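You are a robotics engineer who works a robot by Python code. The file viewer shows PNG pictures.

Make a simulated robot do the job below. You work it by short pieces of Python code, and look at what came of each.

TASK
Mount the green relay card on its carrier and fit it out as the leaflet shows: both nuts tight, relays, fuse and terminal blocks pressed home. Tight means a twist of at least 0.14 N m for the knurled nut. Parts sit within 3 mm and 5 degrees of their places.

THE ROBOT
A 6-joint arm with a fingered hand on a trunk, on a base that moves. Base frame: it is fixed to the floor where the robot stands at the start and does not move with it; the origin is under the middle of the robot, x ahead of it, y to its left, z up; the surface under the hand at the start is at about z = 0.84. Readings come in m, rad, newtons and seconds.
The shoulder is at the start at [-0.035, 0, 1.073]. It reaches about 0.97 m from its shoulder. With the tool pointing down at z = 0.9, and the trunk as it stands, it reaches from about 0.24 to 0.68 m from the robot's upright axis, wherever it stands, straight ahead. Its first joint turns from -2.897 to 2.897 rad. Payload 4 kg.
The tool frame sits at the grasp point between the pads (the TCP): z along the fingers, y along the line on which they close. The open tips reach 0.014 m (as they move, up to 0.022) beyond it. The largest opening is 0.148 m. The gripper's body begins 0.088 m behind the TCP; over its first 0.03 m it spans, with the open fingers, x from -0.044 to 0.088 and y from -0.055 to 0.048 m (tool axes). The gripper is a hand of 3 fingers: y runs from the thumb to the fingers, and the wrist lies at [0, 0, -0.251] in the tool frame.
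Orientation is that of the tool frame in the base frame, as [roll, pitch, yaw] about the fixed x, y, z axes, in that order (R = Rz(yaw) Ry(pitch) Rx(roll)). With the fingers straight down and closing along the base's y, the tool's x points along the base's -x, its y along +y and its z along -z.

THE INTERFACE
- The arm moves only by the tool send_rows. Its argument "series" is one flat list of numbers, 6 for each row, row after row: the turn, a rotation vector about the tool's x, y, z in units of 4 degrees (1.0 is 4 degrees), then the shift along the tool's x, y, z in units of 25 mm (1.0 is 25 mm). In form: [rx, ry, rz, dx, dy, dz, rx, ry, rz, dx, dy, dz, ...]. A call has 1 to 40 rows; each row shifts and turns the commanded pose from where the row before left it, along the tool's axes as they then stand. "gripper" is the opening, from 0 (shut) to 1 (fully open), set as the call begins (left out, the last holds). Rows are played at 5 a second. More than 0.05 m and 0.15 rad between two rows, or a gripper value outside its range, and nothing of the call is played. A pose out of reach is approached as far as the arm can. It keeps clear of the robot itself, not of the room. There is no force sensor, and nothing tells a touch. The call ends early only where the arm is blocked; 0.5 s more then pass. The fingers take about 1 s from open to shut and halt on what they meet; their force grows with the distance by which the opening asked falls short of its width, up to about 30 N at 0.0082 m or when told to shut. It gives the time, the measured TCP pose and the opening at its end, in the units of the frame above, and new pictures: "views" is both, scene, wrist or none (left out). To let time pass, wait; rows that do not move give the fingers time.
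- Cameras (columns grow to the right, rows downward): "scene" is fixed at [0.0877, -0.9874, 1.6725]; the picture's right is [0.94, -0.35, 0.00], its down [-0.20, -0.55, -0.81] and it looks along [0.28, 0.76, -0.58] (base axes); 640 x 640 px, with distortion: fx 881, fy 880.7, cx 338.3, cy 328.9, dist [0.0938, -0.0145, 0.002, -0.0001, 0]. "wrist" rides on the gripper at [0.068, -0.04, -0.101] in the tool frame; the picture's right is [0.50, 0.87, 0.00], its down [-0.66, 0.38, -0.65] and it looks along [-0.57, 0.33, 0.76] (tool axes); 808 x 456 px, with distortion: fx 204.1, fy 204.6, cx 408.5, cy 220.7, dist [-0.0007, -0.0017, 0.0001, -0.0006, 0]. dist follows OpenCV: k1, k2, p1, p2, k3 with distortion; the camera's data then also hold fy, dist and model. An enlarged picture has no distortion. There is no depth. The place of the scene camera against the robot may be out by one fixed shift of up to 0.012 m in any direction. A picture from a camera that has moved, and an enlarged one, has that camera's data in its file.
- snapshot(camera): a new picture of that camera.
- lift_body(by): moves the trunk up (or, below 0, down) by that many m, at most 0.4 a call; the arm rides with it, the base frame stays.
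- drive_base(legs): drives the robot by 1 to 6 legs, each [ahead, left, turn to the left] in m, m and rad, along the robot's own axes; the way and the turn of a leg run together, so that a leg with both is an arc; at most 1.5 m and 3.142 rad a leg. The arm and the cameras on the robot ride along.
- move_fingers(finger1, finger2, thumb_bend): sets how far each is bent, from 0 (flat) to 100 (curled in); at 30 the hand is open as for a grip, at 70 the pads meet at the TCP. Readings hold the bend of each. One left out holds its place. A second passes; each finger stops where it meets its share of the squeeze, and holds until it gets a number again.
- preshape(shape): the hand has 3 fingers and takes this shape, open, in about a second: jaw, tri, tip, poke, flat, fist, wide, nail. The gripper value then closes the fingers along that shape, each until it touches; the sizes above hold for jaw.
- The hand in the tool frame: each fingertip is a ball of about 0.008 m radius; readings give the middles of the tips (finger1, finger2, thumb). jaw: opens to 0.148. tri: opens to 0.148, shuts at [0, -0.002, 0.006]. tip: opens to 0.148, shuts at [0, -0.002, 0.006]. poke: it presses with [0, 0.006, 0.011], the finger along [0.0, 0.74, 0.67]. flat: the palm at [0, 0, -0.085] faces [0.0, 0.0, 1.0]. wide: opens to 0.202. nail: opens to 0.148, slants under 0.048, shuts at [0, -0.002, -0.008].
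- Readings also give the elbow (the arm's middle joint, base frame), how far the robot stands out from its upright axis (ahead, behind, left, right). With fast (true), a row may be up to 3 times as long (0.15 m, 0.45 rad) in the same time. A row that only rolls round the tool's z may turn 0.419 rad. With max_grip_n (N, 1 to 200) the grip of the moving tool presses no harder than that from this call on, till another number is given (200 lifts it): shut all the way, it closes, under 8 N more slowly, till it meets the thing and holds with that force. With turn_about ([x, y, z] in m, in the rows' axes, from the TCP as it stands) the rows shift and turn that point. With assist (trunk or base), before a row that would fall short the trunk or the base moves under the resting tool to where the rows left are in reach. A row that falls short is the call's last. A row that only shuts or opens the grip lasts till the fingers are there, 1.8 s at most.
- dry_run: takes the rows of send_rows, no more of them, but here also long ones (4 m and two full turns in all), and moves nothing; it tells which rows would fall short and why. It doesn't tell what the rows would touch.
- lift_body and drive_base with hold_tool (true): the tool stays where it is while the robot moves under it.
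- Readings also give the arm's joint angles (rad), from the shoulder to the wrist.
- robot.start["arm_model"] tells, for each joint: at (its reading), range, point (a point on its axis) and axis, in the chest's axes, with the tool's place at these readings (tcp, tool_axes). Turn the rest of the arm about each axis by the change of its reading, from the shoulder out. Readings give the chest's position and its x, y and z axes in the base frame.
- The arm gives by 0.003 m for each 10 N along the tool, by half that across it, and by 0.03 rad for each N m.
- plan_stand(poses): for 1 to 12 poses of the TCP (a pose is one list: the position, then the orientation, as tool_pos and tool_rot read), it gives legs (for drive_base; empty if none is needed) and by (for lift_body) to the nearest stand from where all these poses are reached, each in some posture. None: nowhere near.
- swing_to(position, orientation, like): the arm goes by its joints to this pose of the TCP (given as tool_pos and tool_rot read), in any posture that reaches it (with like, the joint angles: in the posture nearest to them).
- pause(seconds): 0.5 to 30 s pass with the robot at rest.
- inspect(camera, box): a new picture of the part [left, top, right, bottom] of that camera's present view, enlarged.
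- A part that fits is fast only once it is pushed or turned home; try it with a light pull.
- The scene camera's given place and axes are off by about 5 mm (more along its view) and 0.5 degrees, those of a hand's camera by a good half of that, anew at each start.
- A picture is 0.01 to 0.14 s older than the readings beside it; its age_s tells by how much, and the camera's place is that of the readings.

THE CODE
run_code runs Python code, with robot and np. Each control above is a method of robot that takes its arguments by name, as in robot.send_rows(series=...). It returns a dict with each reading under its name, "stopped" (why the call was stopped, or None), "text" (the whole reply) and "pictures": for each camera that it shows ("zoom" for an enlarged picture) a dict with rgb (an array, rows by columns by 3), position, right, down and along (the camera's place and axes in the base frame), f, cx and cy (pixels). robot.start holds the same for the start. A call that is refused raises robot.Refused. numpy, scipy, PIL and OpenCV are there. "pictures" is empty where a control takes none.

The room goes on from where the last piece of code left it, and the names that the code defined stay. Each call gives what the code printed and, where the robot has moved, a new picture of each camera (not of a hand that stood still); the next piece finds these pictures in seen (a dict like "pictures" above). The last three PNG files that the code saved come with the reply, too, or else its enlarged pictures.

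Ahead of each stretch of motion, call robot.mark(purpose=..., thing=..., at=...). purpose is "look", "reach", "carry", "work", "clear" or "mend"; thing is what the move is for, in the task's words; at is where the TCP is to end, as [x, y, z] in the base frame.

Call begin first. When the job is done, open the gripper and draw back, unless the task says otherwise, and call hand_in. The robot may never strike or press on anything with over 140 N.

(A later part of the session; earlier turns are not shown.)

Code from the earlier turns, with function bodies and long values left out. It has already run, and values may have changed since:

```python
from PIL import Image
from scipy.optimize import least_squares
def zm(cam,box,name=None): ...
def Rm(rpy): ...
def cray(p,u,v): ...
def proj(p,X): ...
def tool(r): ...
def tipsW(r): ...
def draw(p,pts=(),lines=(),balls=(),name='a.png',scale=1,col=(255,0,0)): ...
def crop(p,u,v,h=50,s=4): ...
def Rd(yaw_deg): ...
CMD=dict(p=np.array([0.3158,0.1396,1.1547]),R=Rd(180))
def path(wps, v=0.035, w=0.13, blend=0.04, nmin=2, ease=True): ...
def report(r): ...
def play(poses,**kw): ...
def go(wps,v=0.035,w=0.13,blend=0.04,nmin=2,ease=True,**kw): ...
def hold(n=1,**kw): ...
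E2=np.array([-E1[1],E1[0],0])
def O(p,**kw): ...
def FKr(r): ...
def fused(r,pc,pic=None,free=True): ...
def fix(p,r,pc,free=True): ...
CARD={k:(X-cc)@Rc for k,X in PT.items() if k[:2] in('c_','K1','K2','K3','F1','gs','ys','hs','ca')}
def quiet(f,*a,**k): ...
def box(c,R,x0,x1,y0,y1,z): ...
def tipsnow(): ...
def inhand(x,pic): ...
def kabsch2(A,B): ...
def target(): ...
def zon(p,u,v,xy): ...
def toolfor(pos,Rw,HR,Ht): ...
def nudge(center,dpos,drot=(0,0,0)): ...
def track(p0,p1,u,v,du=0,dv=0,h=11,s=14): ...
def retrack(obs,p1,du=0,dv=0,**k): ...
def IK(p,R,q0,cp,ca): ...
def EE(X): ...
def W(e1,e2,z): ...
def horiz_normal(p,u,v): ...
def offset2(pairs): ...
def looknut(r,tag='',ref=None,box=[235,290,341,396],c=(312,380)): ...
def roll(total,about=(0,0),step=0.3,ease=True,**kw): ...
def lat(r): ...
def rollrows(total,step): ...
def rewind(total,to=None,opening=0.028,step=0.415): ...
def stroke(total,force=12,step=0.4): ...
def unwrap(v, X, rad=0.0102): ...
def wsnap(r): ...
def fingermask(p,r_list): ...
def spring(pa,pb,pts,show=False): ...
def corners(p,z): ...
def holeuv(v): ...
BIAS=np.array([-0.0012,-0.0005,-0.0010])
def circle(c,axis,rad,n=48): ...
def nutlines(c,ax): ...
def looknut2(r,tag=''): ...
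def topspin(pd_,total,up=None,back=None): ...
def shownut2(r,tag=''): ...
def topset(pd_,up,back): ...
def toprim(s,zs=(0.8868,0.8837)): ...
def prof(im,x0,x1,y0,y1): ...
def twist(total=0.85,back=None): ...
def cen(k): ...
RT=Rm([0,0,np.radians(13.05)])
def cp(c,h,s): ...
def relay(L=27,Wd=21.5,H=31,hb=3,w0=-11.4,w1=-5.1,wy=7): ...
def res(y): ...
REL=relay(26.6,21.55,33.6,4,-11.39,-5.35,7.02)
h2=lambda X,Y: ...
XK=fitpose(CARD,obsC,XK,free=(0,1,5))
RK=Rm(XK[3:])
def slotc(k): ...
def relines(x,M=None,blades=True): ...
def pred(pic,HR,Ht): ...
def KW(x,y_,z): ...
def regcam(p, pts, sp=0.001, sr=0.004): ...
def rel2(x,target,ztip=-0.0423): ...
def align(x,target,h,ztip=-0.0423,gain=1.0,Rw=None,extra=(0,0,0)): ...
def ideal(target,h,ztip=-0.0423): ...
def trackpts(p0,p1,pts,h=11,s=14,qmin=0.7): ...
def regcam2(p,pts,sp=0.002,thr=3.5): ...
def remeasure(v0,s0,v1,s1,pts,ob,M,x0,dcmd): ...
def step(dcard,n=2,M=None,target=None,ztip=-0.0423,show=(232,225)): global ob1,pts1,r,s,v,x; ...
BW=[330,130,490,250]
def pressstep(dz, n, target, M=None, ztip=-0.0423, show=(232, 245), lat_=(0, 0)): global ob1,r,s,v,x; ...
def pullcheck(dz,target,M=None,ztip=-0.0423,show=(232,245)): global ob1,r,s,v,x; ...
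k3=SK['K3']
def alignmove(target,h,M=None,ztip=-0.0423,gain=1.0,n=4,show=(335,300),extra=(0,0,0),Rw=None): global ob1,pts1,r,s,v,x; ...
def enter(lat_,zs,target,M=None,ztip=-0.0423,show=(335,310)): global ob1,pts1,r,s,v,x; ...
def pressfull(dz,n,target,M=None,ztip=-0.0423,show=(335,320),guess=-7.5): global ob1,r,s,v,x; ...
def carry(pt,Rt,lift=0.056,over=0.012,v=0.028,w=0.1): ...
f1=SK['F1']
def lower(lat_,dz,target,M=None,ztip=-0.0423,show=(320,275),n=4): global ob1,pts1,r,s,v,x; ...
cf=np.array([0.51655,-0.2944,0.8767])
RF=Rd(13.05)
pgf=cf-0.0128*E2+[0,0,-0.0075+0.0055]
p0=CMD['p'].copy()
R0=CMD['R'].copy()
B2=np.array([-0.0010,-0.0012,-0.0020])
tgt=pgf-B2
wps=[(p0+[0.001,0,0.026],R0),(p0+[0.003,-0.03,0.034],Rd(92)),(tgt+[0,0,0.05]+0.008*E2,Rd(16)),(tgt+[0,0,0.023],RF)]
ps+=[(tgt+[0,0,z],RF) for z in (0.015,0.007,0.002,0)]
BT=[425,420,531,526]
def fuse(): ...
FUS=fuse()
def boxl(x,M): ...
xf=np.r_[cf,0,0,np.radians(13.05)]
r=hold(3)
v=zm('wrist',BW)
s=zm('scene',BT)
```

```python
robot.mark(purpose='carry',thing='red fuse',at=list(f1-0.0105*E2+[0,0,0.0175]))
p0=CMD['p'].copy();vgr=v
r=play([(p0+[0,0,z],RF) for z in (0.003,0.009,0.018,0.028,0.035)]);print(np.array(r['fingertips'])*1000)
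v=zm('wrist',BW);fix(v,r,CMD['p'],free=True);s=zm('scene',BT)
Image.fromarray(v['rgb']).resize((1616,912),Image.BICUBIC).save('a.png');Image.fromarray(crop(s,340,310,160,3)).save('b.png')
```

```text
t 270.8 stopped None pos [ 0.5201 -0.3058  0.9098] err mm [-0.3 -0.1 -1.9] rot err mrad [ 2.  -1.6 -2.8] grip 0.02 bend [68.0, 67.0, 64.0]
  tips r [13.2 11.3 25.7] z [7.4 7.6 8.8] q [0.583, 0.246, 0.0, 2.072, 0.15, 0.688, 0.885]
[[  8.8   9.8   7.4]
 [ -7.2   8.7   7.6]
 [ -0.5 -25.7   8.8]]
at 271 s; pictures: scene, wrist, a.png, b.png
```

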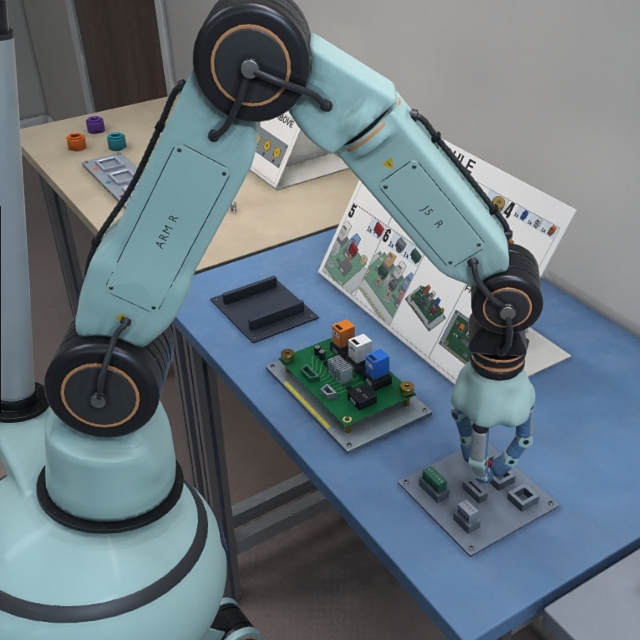

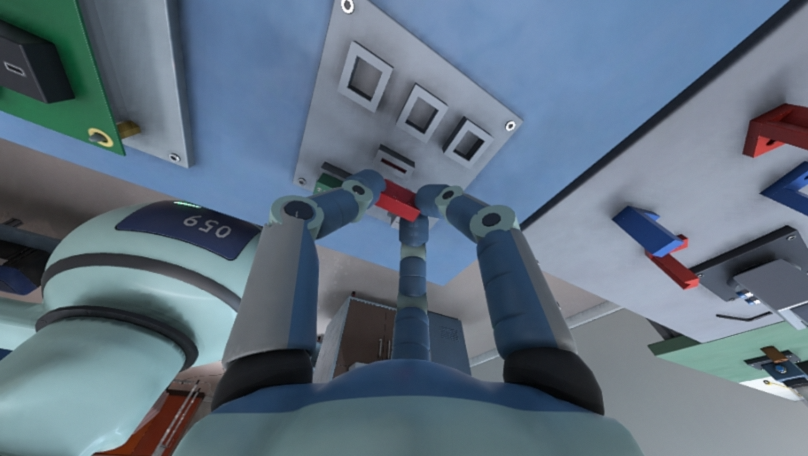

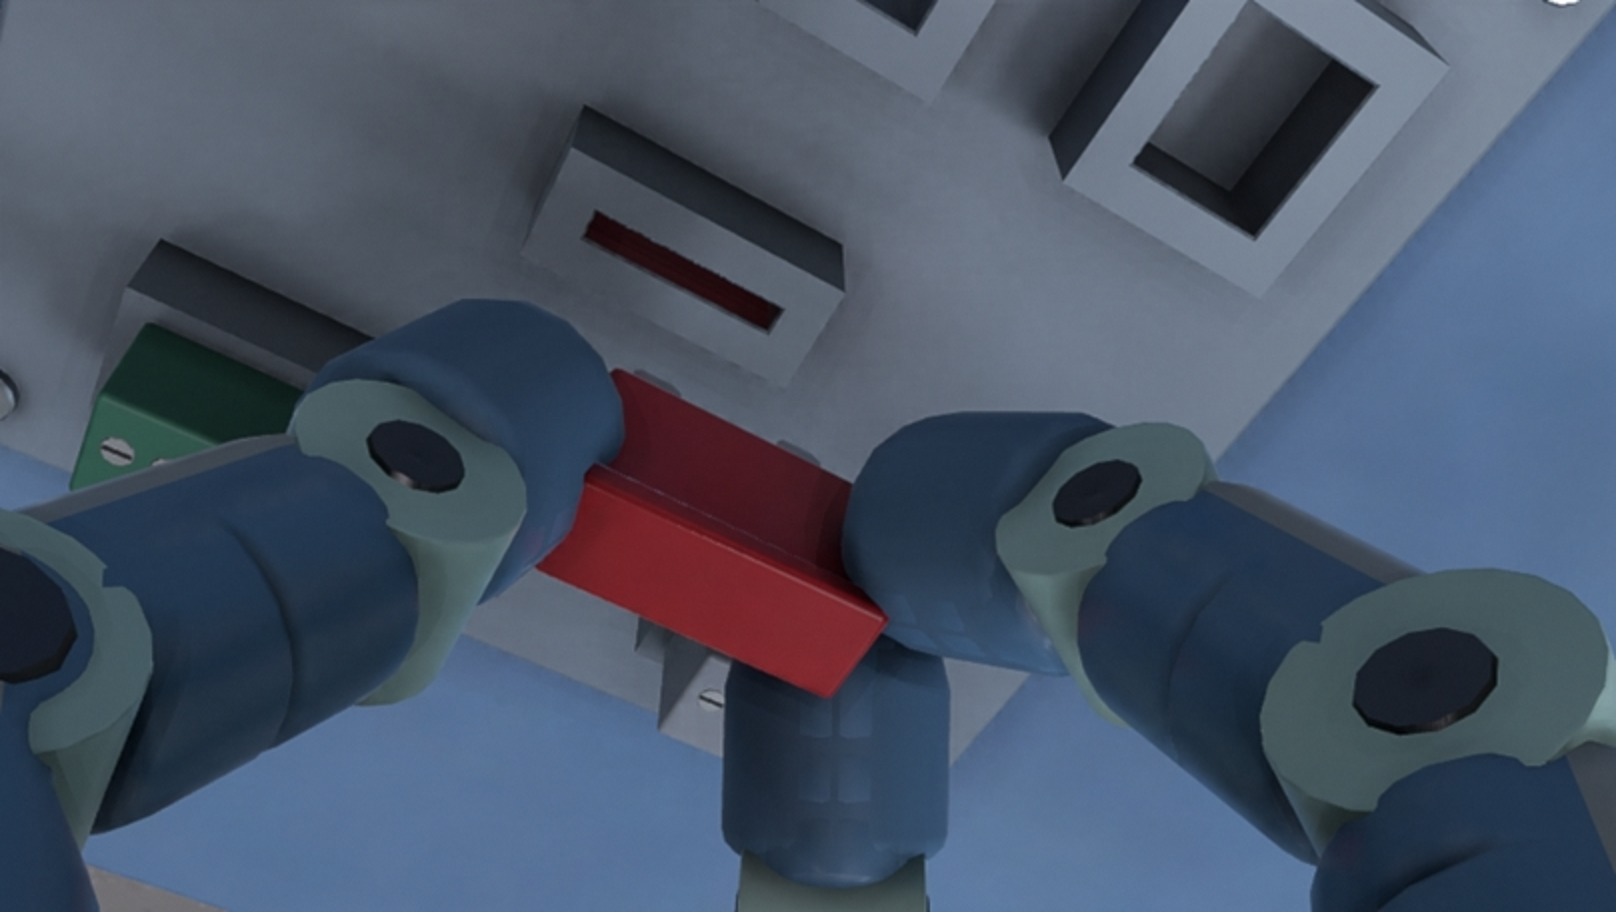

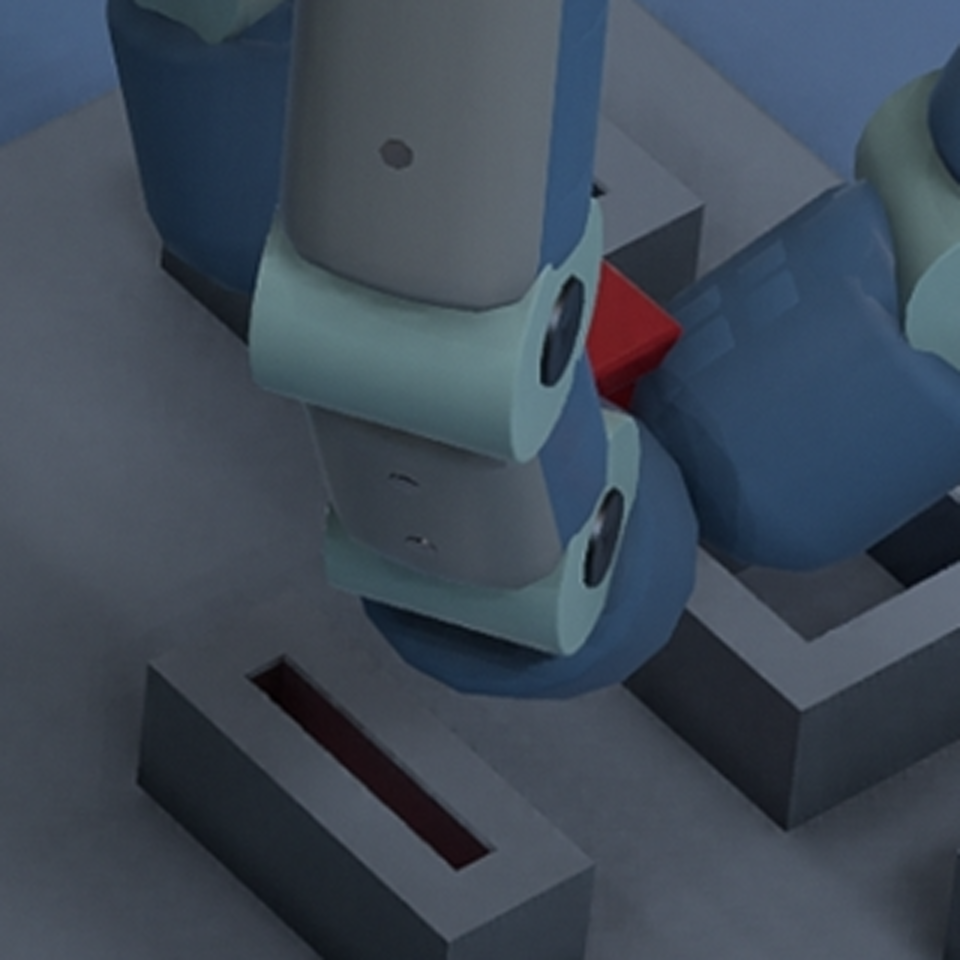

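```python
HRf=RF.T@RT;Htf=np.array([-0.0005,-0.0085,-0.0008])
pt,Rt=toolfor(f1+[0,0,0.0285+0.008],RK,HRf,Htf)
pt=pt-np.array([-0.001,-0.0005,-0.0022])
p0=CMD['p'].copy();dirn=(pt-p0)*[1,1,0];dirn/=np.linalg.norm(dirn)
r=go([(p0+[0,0,0.024]+0.01*dirn,RF),(pt+[0,0,0.013]-0.008*dirn,Rt),(pt,Rt)],v=0.028,w=0.1,blend=0.025);print(np.array(r['fingertips'])*1000)
BK=[312,330,418,436]
v=zm('wrist',BW);fix(v,r,CMD['p'],free=True);s=zm('scene',BK)
xp=pred(v,HRf,Htf)
Image.fromarray(v['rgb']).resize((1616,912),Image.BICUBIC).save('b.png');Image.fromarray(crop(s,310,300,125,4)).save('a.png')
```

```text
t 273.5 stopped None pos [ 0.4416 -0.1127  0.92  ] err mm [-0.5 -0.7 -3. ] rot err mrad [ 1.8 -0.6  3.1] grip 0.0198 bend [68.0, 67.0, 64.0]
  tips r [13.2 13.2 24.1] z [7.4 6.9 8.8] q [0.058, 0.005, 0.0, 2.367, 0.019, 0.6, 1.504]
[[  8.8   9.8   7.4]
 [ -8.   10.5   6.9]
 [ -0.3 -24.1   8.8]]
at 273 s; pictures: scene, wrist, b.png, a.png
```

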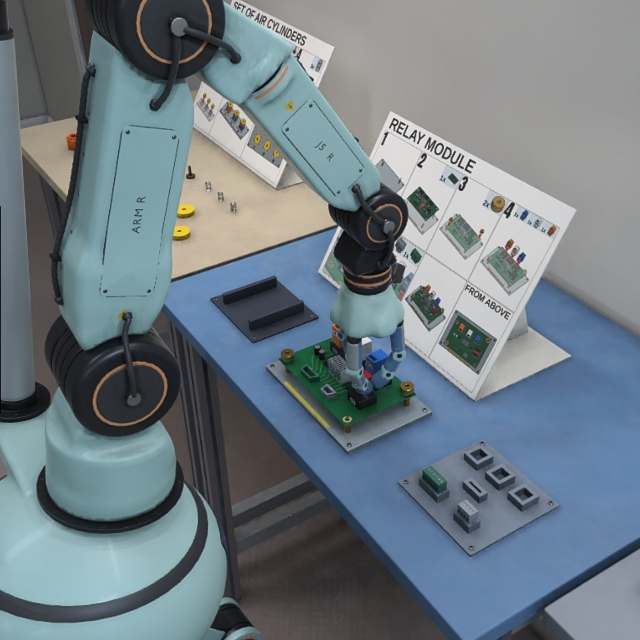

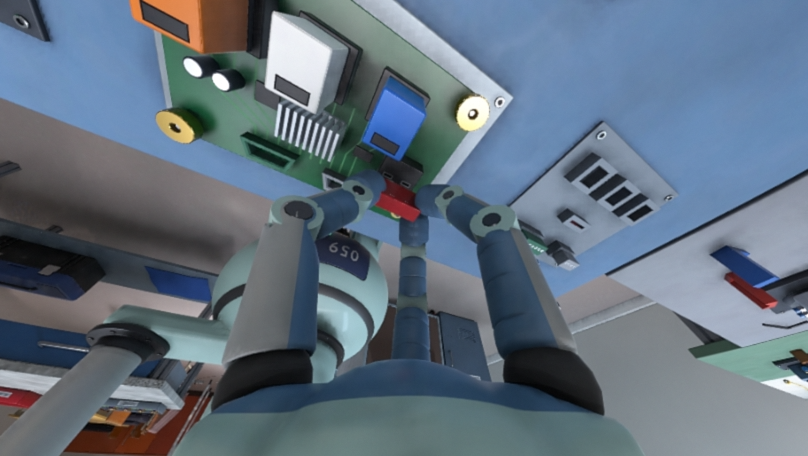

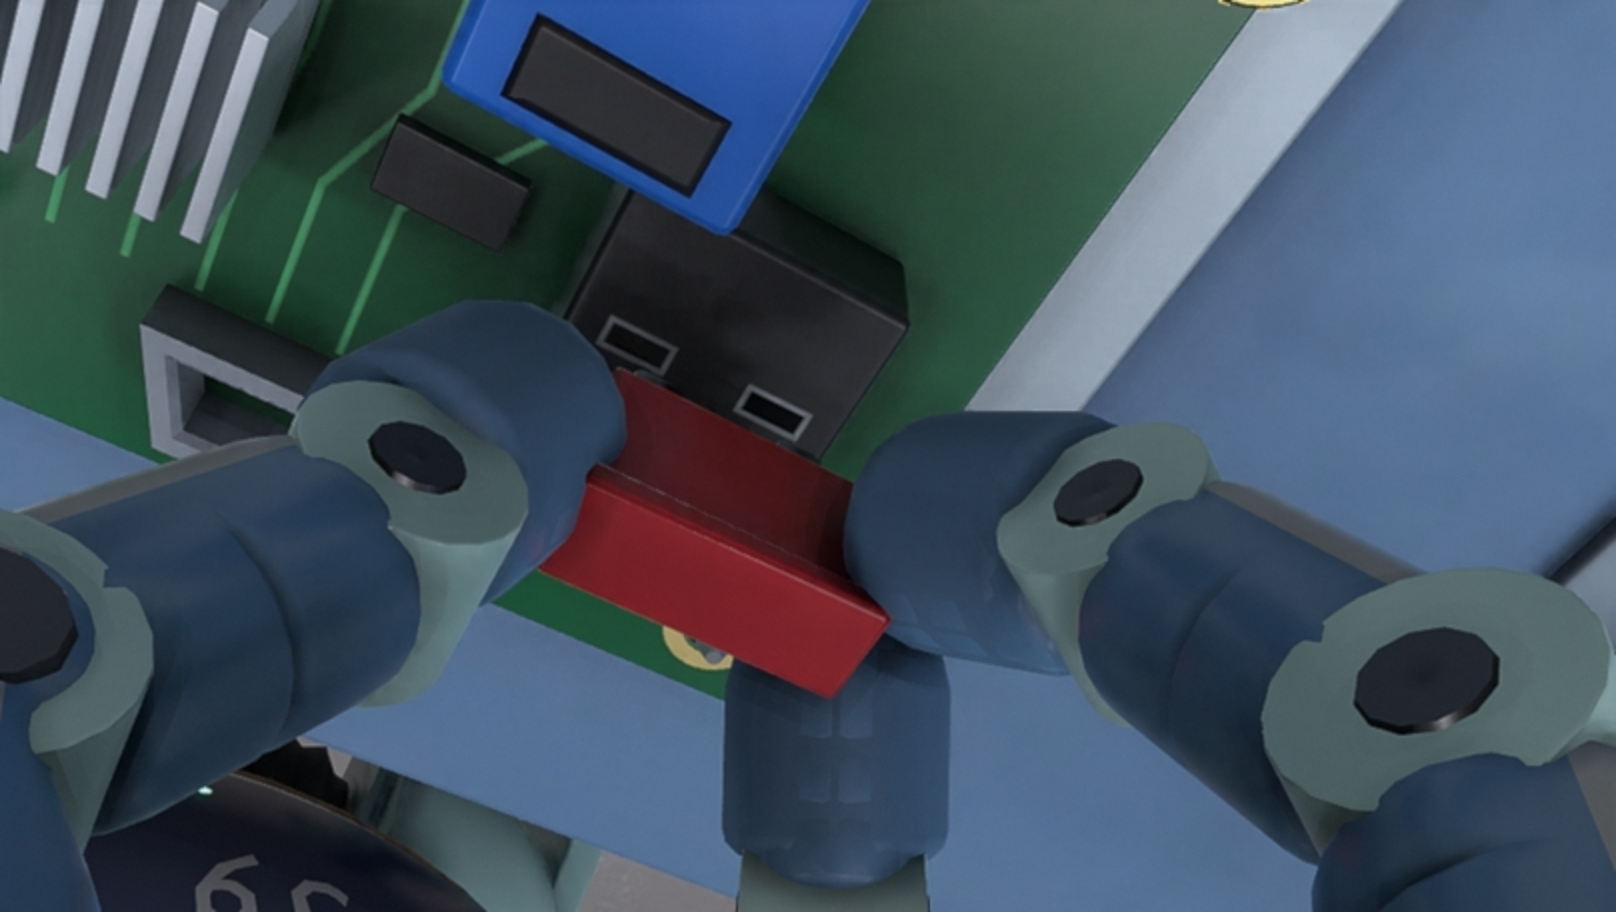

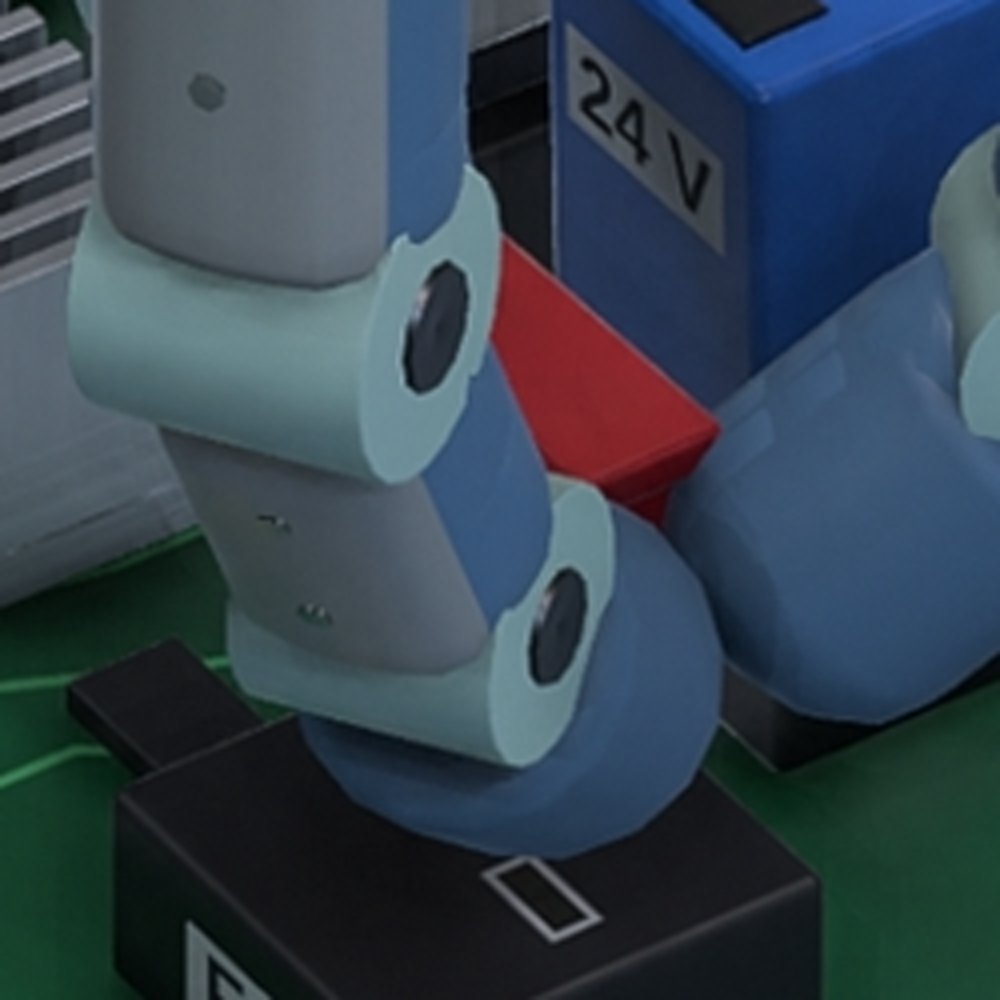

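```python
def fitpe(M,ob,edges,x0,free=(0,1,2,3,4,5),prior=None):
    x0=np.array(x0,float);free=list(free)
    def full(y):
        x=x0.copy();x[free]=y;return x
    def res(y):
        x=full(y);R=Rm(x[3:]);o=[]
        for p,k,u,v_ in ob: o+=list(proj(p,x[:3]+R@M[k])[0]-(u,v_))
        for p,a,b,u,v_ in edges:
            A,B=proj(p,np.array([x[:3]+R@M[a],x[:3]+R@M[b]]));t=(B-A)/np.linalg.norm(B-A);o.append(t[0]*(v_-A[1])-t[1]*(u-A[0]))
        if prior is not None: o+=list((x[3:]-x0[3:])/prior)
        return np.array(o)
    s_=least_squares(res,x0[free],x_scale=1e-3,loss='soft_l1',f_scale=2);x=full(s_.x)
    print('pos',x[:3],'deg',np.degrees(x[3:]).round(2),'res',s_.fun.round(1));return x
kb=lambda k:k3+[0,0,0.0333]+RK@REL[k]
pts=[(f1+RK@[0,0.0076,0],*h2(637.5,345.5)),(f1+RK@[0,-0.0076,0],*h2(772.7,412.7)),(f1+RK@[0.0146,-0.0146,-0.0008],*h2(909,324)),
 (kb('wnl'),*h2(501,95)),(kb('wfl'),*h2(540,13)),(kb('wfr'),*h2(732,123)),(kb('wnr'),*h2(690,197)),(XK[:3]+RK@CARD['hs_nr'],*h2(200,243)),(XK[:3]+RK@CARD['hs_fr'],*h2(268,36))]
pts1=regcam2(v,pts,sp=0.0015)
fs=cp((310,300),125,4)
FUS['tl']=np.array([0,0.0076,-0.0285]);FUS['tr']=np.array([0,-0.0076,-0.0285])
obw=O(v,fr=h2(892,621),nr=h2(832,701),bfl=h2(619,368))
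edw=[(v,'fl','fr',*h2(586,483)),(v,'nl','nr',*h2(542,571)),(v,'mfl','mfr',*h2(598,464)),(v,'mfl','mfr',*h2(850,578)),(v,'bfl','bfr',*h2(853,484))]
obs_=O(s,fr=fs(722,428));eds=[(s,'fl','fr',*fs(503,238)),(s,'nr','fr',*fs(605,478))]
x=fitpe(FUS,obw+obs_,edw+eds,xp);rel2(x,f1,-0.0285)
Rx=Rm(x[3:])
for XY in [(659,379),(801,449)]:
    o,d=cray(v,*h2(*XY));o=Rx.T@(o-x[:3]);d=Rx.T@d;t=(0.0004-o[0])/d[0];print('blade',((o+t*d)*1000).round(2))
x2=fitpe(FUS,obw+obs_+O(v,tl=h2(659,379),tr=h2(801,449)),edw+eds,xp);rel2(x2,f1,-0.0285)
draw(v,lines=boxl(x2,FUS),pts=[x2[:3]+Rm(x2[3:])@FUS[k] for k in('tl','tr')],name='a.png',scale=2)
```

```text
cam shift mm [ 3.09  2.37 -1.15] mrad [-2.5 13.3 -1.5] res [-0.3  0.8 -0.3  0.3 -1.1  1.7  0.7  0.1 -0.7 -0.   0.1 -1.3  0.6 -0.7  3.2  0.4 -1.  -0.5]
pos [ 0.441  -0.1055  0.9209] deg [-1.88  0.31 13.44] res [-0.7 -1.  -1.4 -0.4  0.9  0.6  2.3 -0.1  2.3 -1.3 -0.8 -2.5  0.5  0.5 -1. ]
tip off (card axes) mm [ 1.79 -2.51  7.32] top off [ 1.93 -1.57 35.8 ] rot deg [-1.89  0.3   0.73]
blade [  0.4    8.13 -27.98]
blade [  0.4   -7.2  -27.93]
pos [ 0.441  -0.1054  0.921 ] deg [-1.38  0.14 13.15] res [-0.8 -1.  -1.7 -0.6  0.3  0.1  2.2  0.2  0.9  0.6 -0.1  0.   2.2 -1.5 -1.  -2.5  0.7  1.1 -1.1]
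tip off (card axes) mm [ 1.89 -2.24  7.36] top off [ 1.95 -1.56 35.86] rot deg [-1.38  0.13  0.44]
at 273 s; pictures: a.png
```

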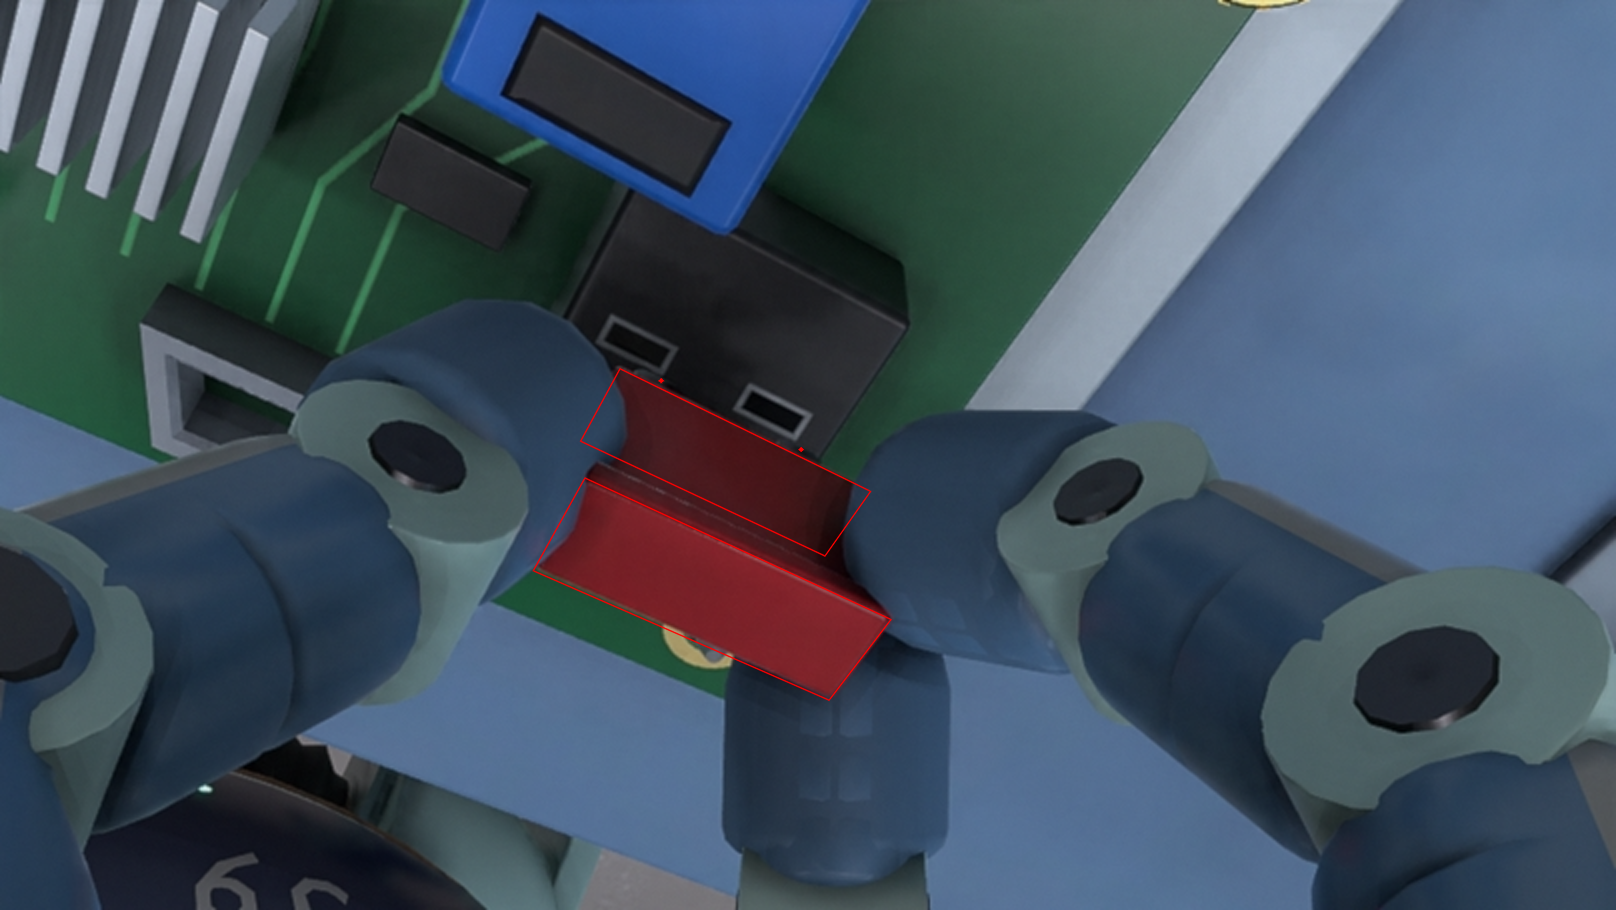

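```python
x=x2;obw=obw+O(v,tl=h2(659,379),tr=h2(801,449))
def fmove(lat_,zs,show=(310,320)):
    global x,v,s,pts1,obw,edw,obs_,eds,r
    dl=RK@np.array([lat_[0],lat_[1],0])/1000;v0,s0=v,s;p0=CMD['p'].copy();n=len(zs)
    r=play([(p0+dl*min(1,(i+1)/max(1,n-2))+[0,0,z/1000],CMD['R']) for i,z in enumerate(zs)])
    v=zm('wrist',BW);fix(v,r,CMD['p'],free=True);s=zm('scene',BK)
    pts1=regcam2(v,trackpts(v0,v,pts1,s=20),sp=0.0015)
    _,k,u,v_=obw[0];a,b,q=track(v0,v,u,v_,h=9,s=12);dw=np.array([a-u,b-v_]);print('in-hand shift px',dw.round(1),round(q,2))
    obw=[(v,k,u+dw[0],v_+dw[1]) for _,k,u,v_ in obw];edw=[(v,a,b,u+dw[0],v_+dw[1]) for _,a,b,u,v_ in edw]
    _,k,u,v_=obs_[0];X=x[:3]+Rm(x[3:])@FUS[k];d=proj(s,X+dl+[0,0,zs[-1]/1000])[0]-proj(s0,X)[0]
    a,b,q=track(s0,s,u-4,v_,d[0],d[1],h=8,s=20);ds=np.array([a-u+4,b-v_]);print('scene shift',ds.round(1),round(q,2))
    obs_=[(s,k,u+ds[0],v_+ds[1]) for _,k,u,v_ in obs_];eds=[(s,a,b,u+ds[0],v_+ds[1]) for _,a,b,u,v_ in eds]
    x=fitpe(FUS,obw+obs_,edw+eds,x);rel2(x,f1,-0.0285)
    Image.fromarray(crop(s,*show,125,4)).save('a.png')
    Image.fromarray(np.clip(crop(v,360,220,90,6).astype(float)*1.6,0,255).astype(np.uint8)).save('b.png')
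fmove((-1.8,2.1),(-1.5,-3.5,-5.5,-5.5))
```

```text
t 274.4 stopped None pos [ 0.4391 -0.112   0.9148] err mm [-0.8 -1.6 -2.7] rot err mrad [ 1.8 -0.6 -5.9] grip 0.0198 bend [68.0, 67.0, 64.0]
  tips r [13.2 13.2 24.1] z [7.4 6.9 8.8] q [0.051, 0.014, 0.0, 2.379, 0.019, 0.579, 1.518]
cam shift mm [ 2.57  2.4  -1.42] mrad [-2.1 12.4 -0.6] res [-0.3  0.7 -1.3  2.   0.6  0.1 -0.6  0.1  0.1 -1.4  0.6 -0.8  3.1  0.6 -1.3 -0.4]
in-hand shift px [ 0.1 -0. ] 1.0
scene shift [-14.9  19.5] 0.91
pos [ 0.438  -0.1042  0.9153] deg [-1.44  0.03 12.78] res [-1.  -1.1 -1.8 -0.8  0.3  0.2  1.   0.7 -0.1  0.   2.1  0.4  2.1 -1.5 -1.1 -2.5  0.7  1.6 -1.2]
tip off (card axes) mm [-0.71 -0.36  1.66] top off [-0.7   0.36 30.15] rot deg [-1.44  0.03  0.07]
at 274 s; pictures: scene, wrist, a.png, b.png
```

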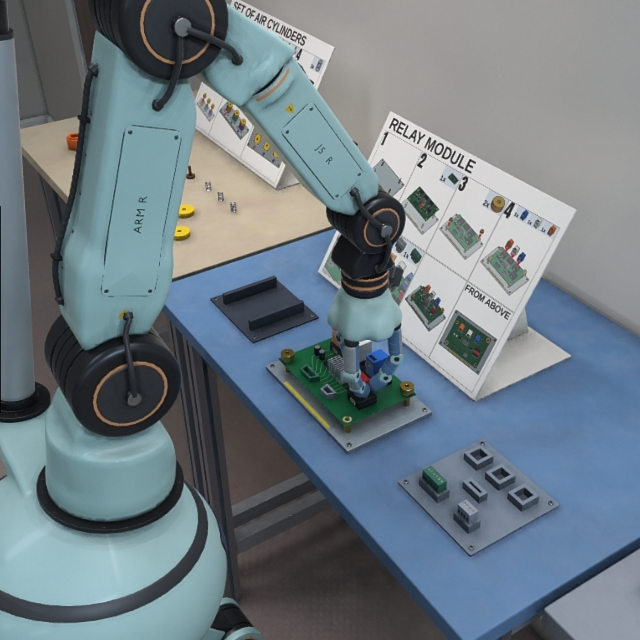

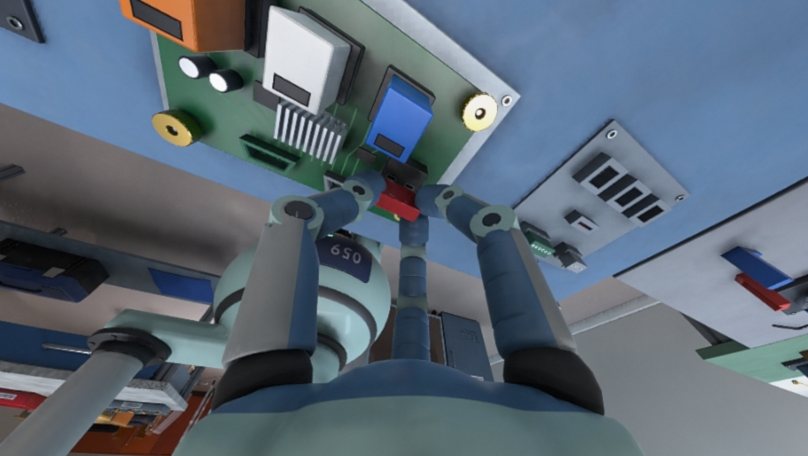

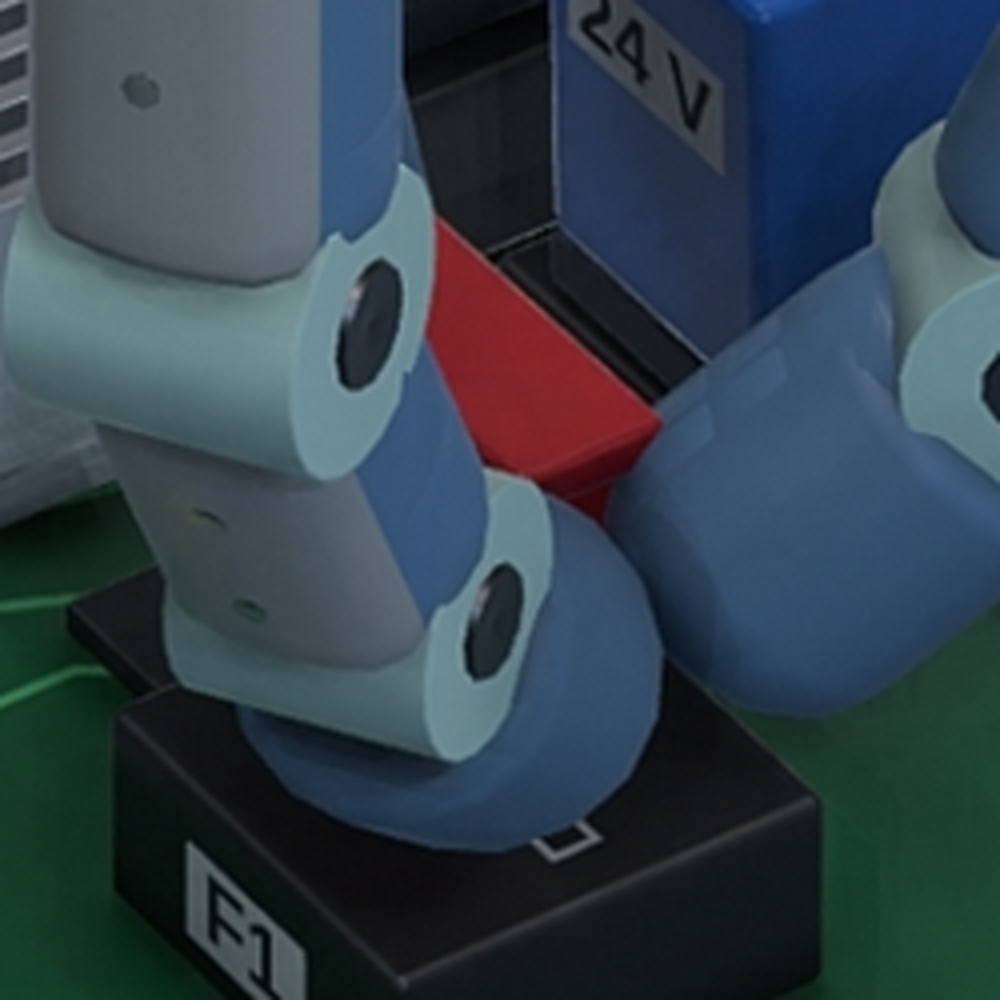

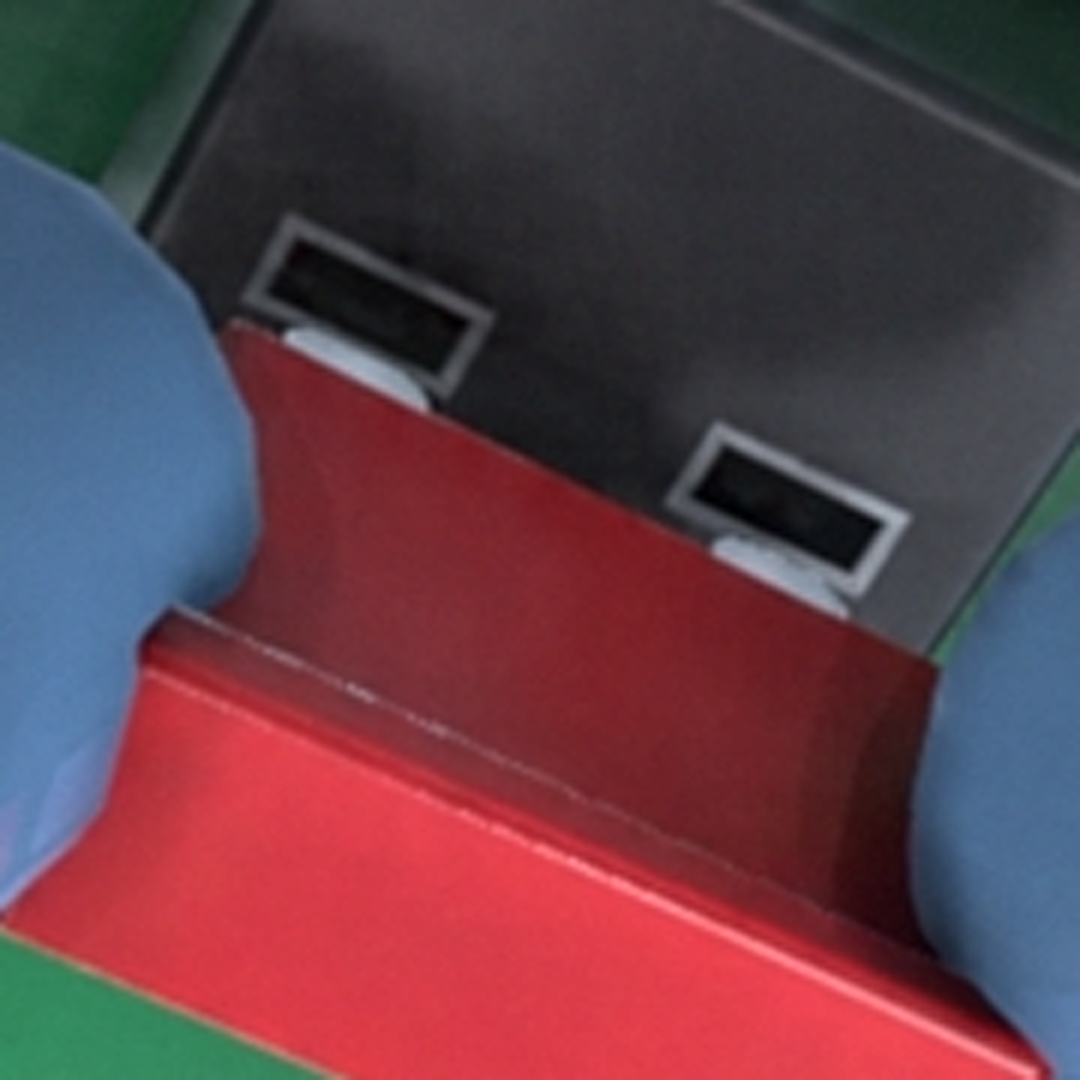

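```python
robot.mark(purpose='work',thing='red fuse',at=list(CMD['p']+BIAS-[0,0,0.0115]))
fmove((0.65,0.3),(-0.5,-1.5,-3.0,-4.6,-4.6),show=(310,330))
```

```text
t 275.5 stopped None pos [ 0.4405 -0.1103  0.9111] err mm [ 0.1 -0.4 -1.8] rot err mrad [ 1.8 -0.6 -5.9] grip 0.0198 bend [67.0, 68.0, 64.0]
  tips r [12.7 13.2 24.1] z [6.1 6.9 8.8] q [0.051, 0.026, 0.0, 2.379, 0.019, 0.567, 1.518]
cam shift mm [ 2.33  1.93 -1.39] mrad [-0.9  9.7  1.1] res [-1.3  2.9  0.5  0.2 -0.5  0.1  0.2 -1.3  0.5 -0.7  2.4  0.8 -1.7 -0.2]
in-hand shift px [1.1 0.2] 0.99
scene shift [ 4.5 10.7] 0.95
pos [ 0.4393 -0.1036  0.9113] deg [-1.6  -0.02 12.97] res [-0.7 -1.1 -1.7 -0.5  0.  -0.   0.8  0.7  0.1  0.1  2.   0.3  2.2 -1.6 -0.9 -2.5  0.8  1.3 -1.2]
tip off (card axes) mm [ 0.7  -0.22 -2.25] top off [ 0.68  0.58 26.24] rot deg [-1.6  -0.03  0.25]
at 276 s; pictures: scene, wrist, a.png, b.png
```

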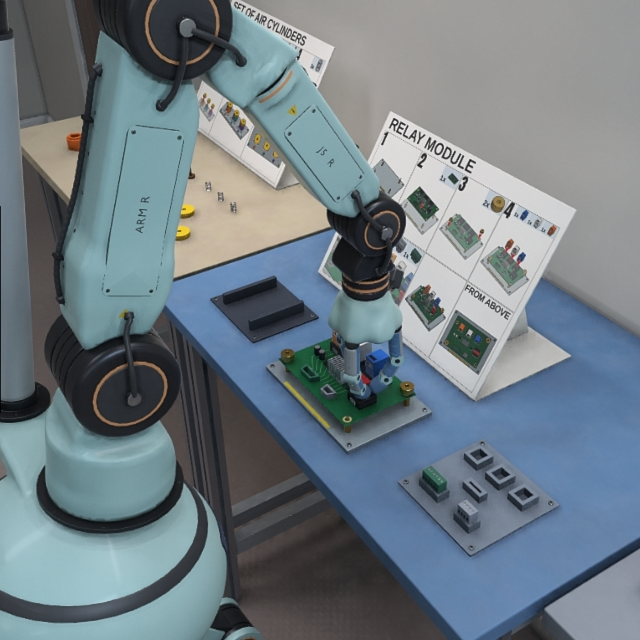

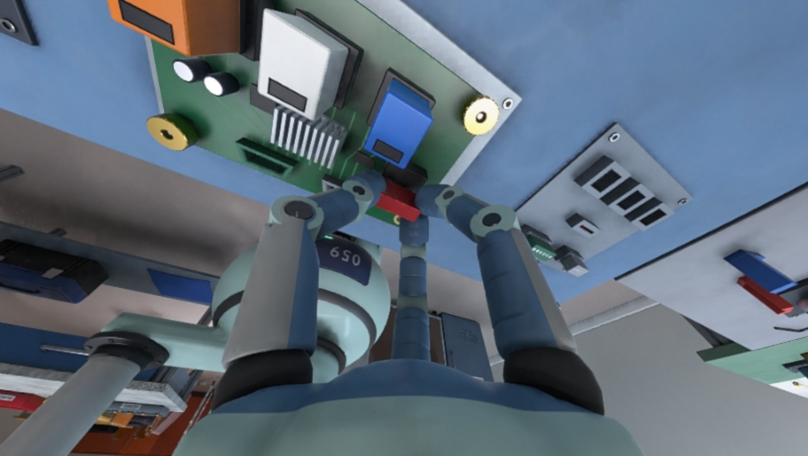

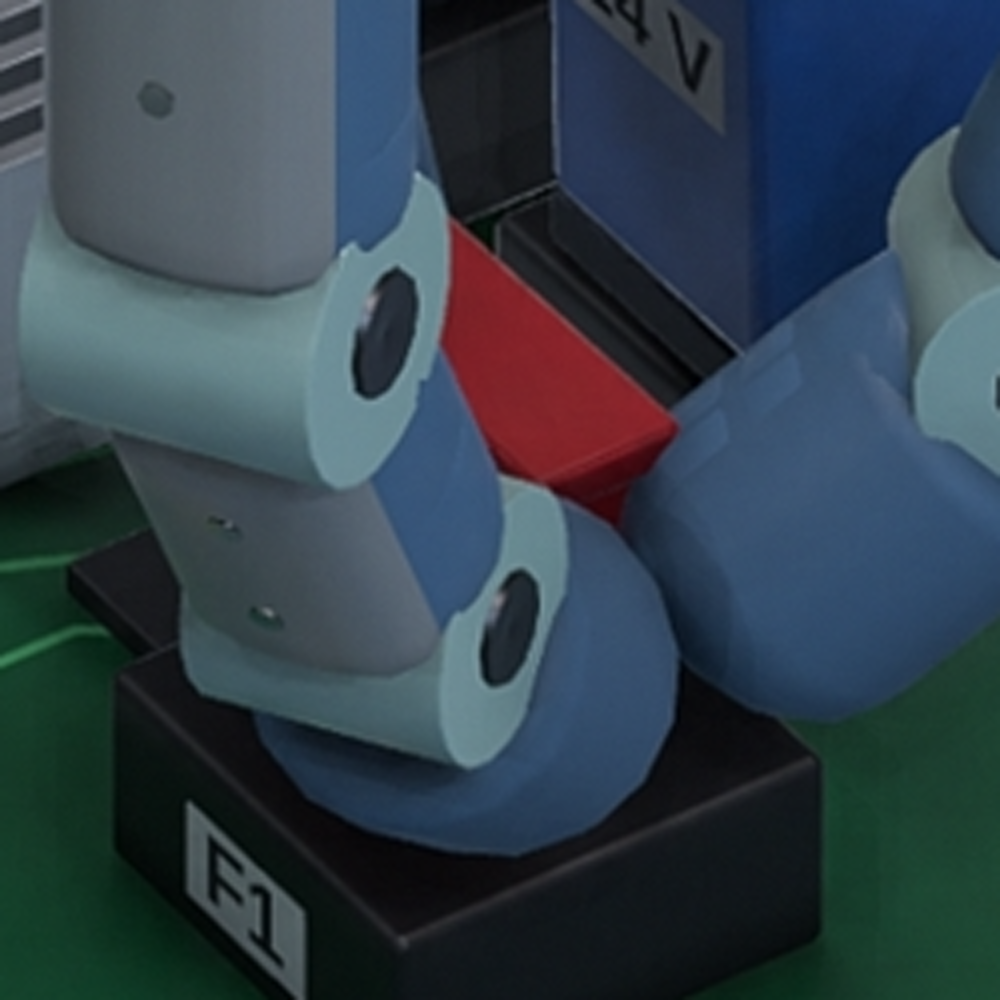

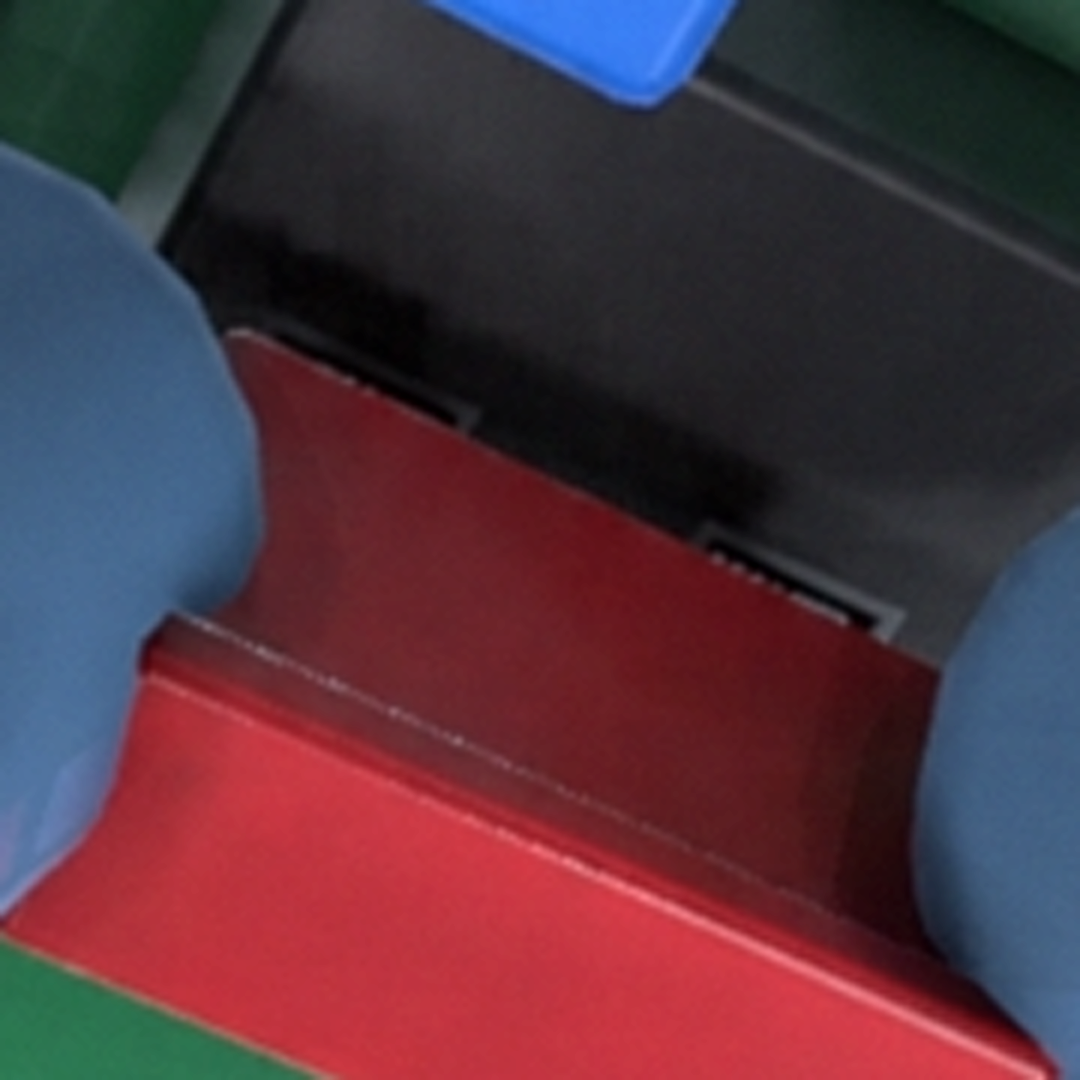

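```python
def fpress(lat_,zs,guess,show=(310,340)):
    global x,v,s,pts1,obw,edw,obs_,eds,r
    dl=RK@np.array([lat_[0],lat_[1],0])/1000;v0,s0=v,s;p0=CMD['p'].copy();n=len(zs)
    r=play([(p0+dl*min(1,(i+1)/max(1,n-2))+[0,0,z/1000],CMD['R']) for i,z in enumerate(zs)])
    v=zm('wrist',BW);fix(v,r,CMD['p'],free=False);s=zm('scene',BK)
    _,k,u,v_=obw[0];a,b,q=track(v0,v,u,v_,h=9,s=16);dw=np.array([a-u,b-v_]);print('in-hand shift px',dw.round(1),round(q,2))
    obw=[(v,k,u+dw[0],v_+dw[1]) for _,k,u,v_ in obw];edw=[(v,a,b,u+dw[0],v_+dw[1]) for _,a,b,u,v_ in edw]
    _,k,u,v_=obs_[0];X=x[:3]+Rm(x[3:])@FUS[k];d=proj(s,X+[0,0,guess/1000])[0]-proj(s0,X)[0]
    a,b,q=track(s0,s,u-4,v_,d[0],d[1],h=8,s=20);ds=np.array([a-u+4,b-v_]);print('scene shift',ds.round(1),round(q,2))
    obs_=[(s,k,u+ds[0],v_+ds[1]) for _,k,u,v_ in obs_];eds=[(s,a,b,u+ds[0],v_+ds[1]) for _,a,b,u,v_ in eds]
    x=fitpe(FUS,obs_,eds,x,free=(2,));rel2(x,f1,-0.0285);print(np.array(r['fingertips'])*1000)
    Image.fromarray(crop(s,*show,125,4)).save('a.png')
    Image.fromarray(np.clip(crop(v,360,240,120,4).astype(float)*1.6,0,255).astype(np.uint8)).save('b.png')
fpress((-0.4,0),(-1.8,-3.6,-5.5,-7.4,-9.2,-11,-11),-6)
```

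```text
t 277.1 stopped None pos [ 0.4407 -0.1109  0.9044] err mm [ 0.7 -0.9  2.5] rot err mrad [ 4.6 -4.1 -6.9] grip 0.0196 bend [67.0, 67.0, 64.0]
  tips r [12.7 13.2 23.9] z [6.1 6.9 8.1] q [0.049, 0.044, 0.0, 2.386, 0.021, 0.539, 1.517]
in-hand shift px [4.3 2.9] 0.95
scene shift [ 1.2 24.8] 0.8
pos [ 0.4393 -0.1036  0.9042] deg [-1.6  -0.02 12.97] res [ 0.4  0.1  0.7 -0.4]
tip off (card axes) mm [ 0.7  -0.22 -9.38] top off [ 0.68  0.58 19.11] rot deg [-1.6  -0.03  0.25]
[[  7.9   9.9   6.1]
 [ -8.   10.5   6.9]
 [  0.1 -23.9   8.1]]
at 277 s; pictures: scene, wrist, a.png, b.png
```

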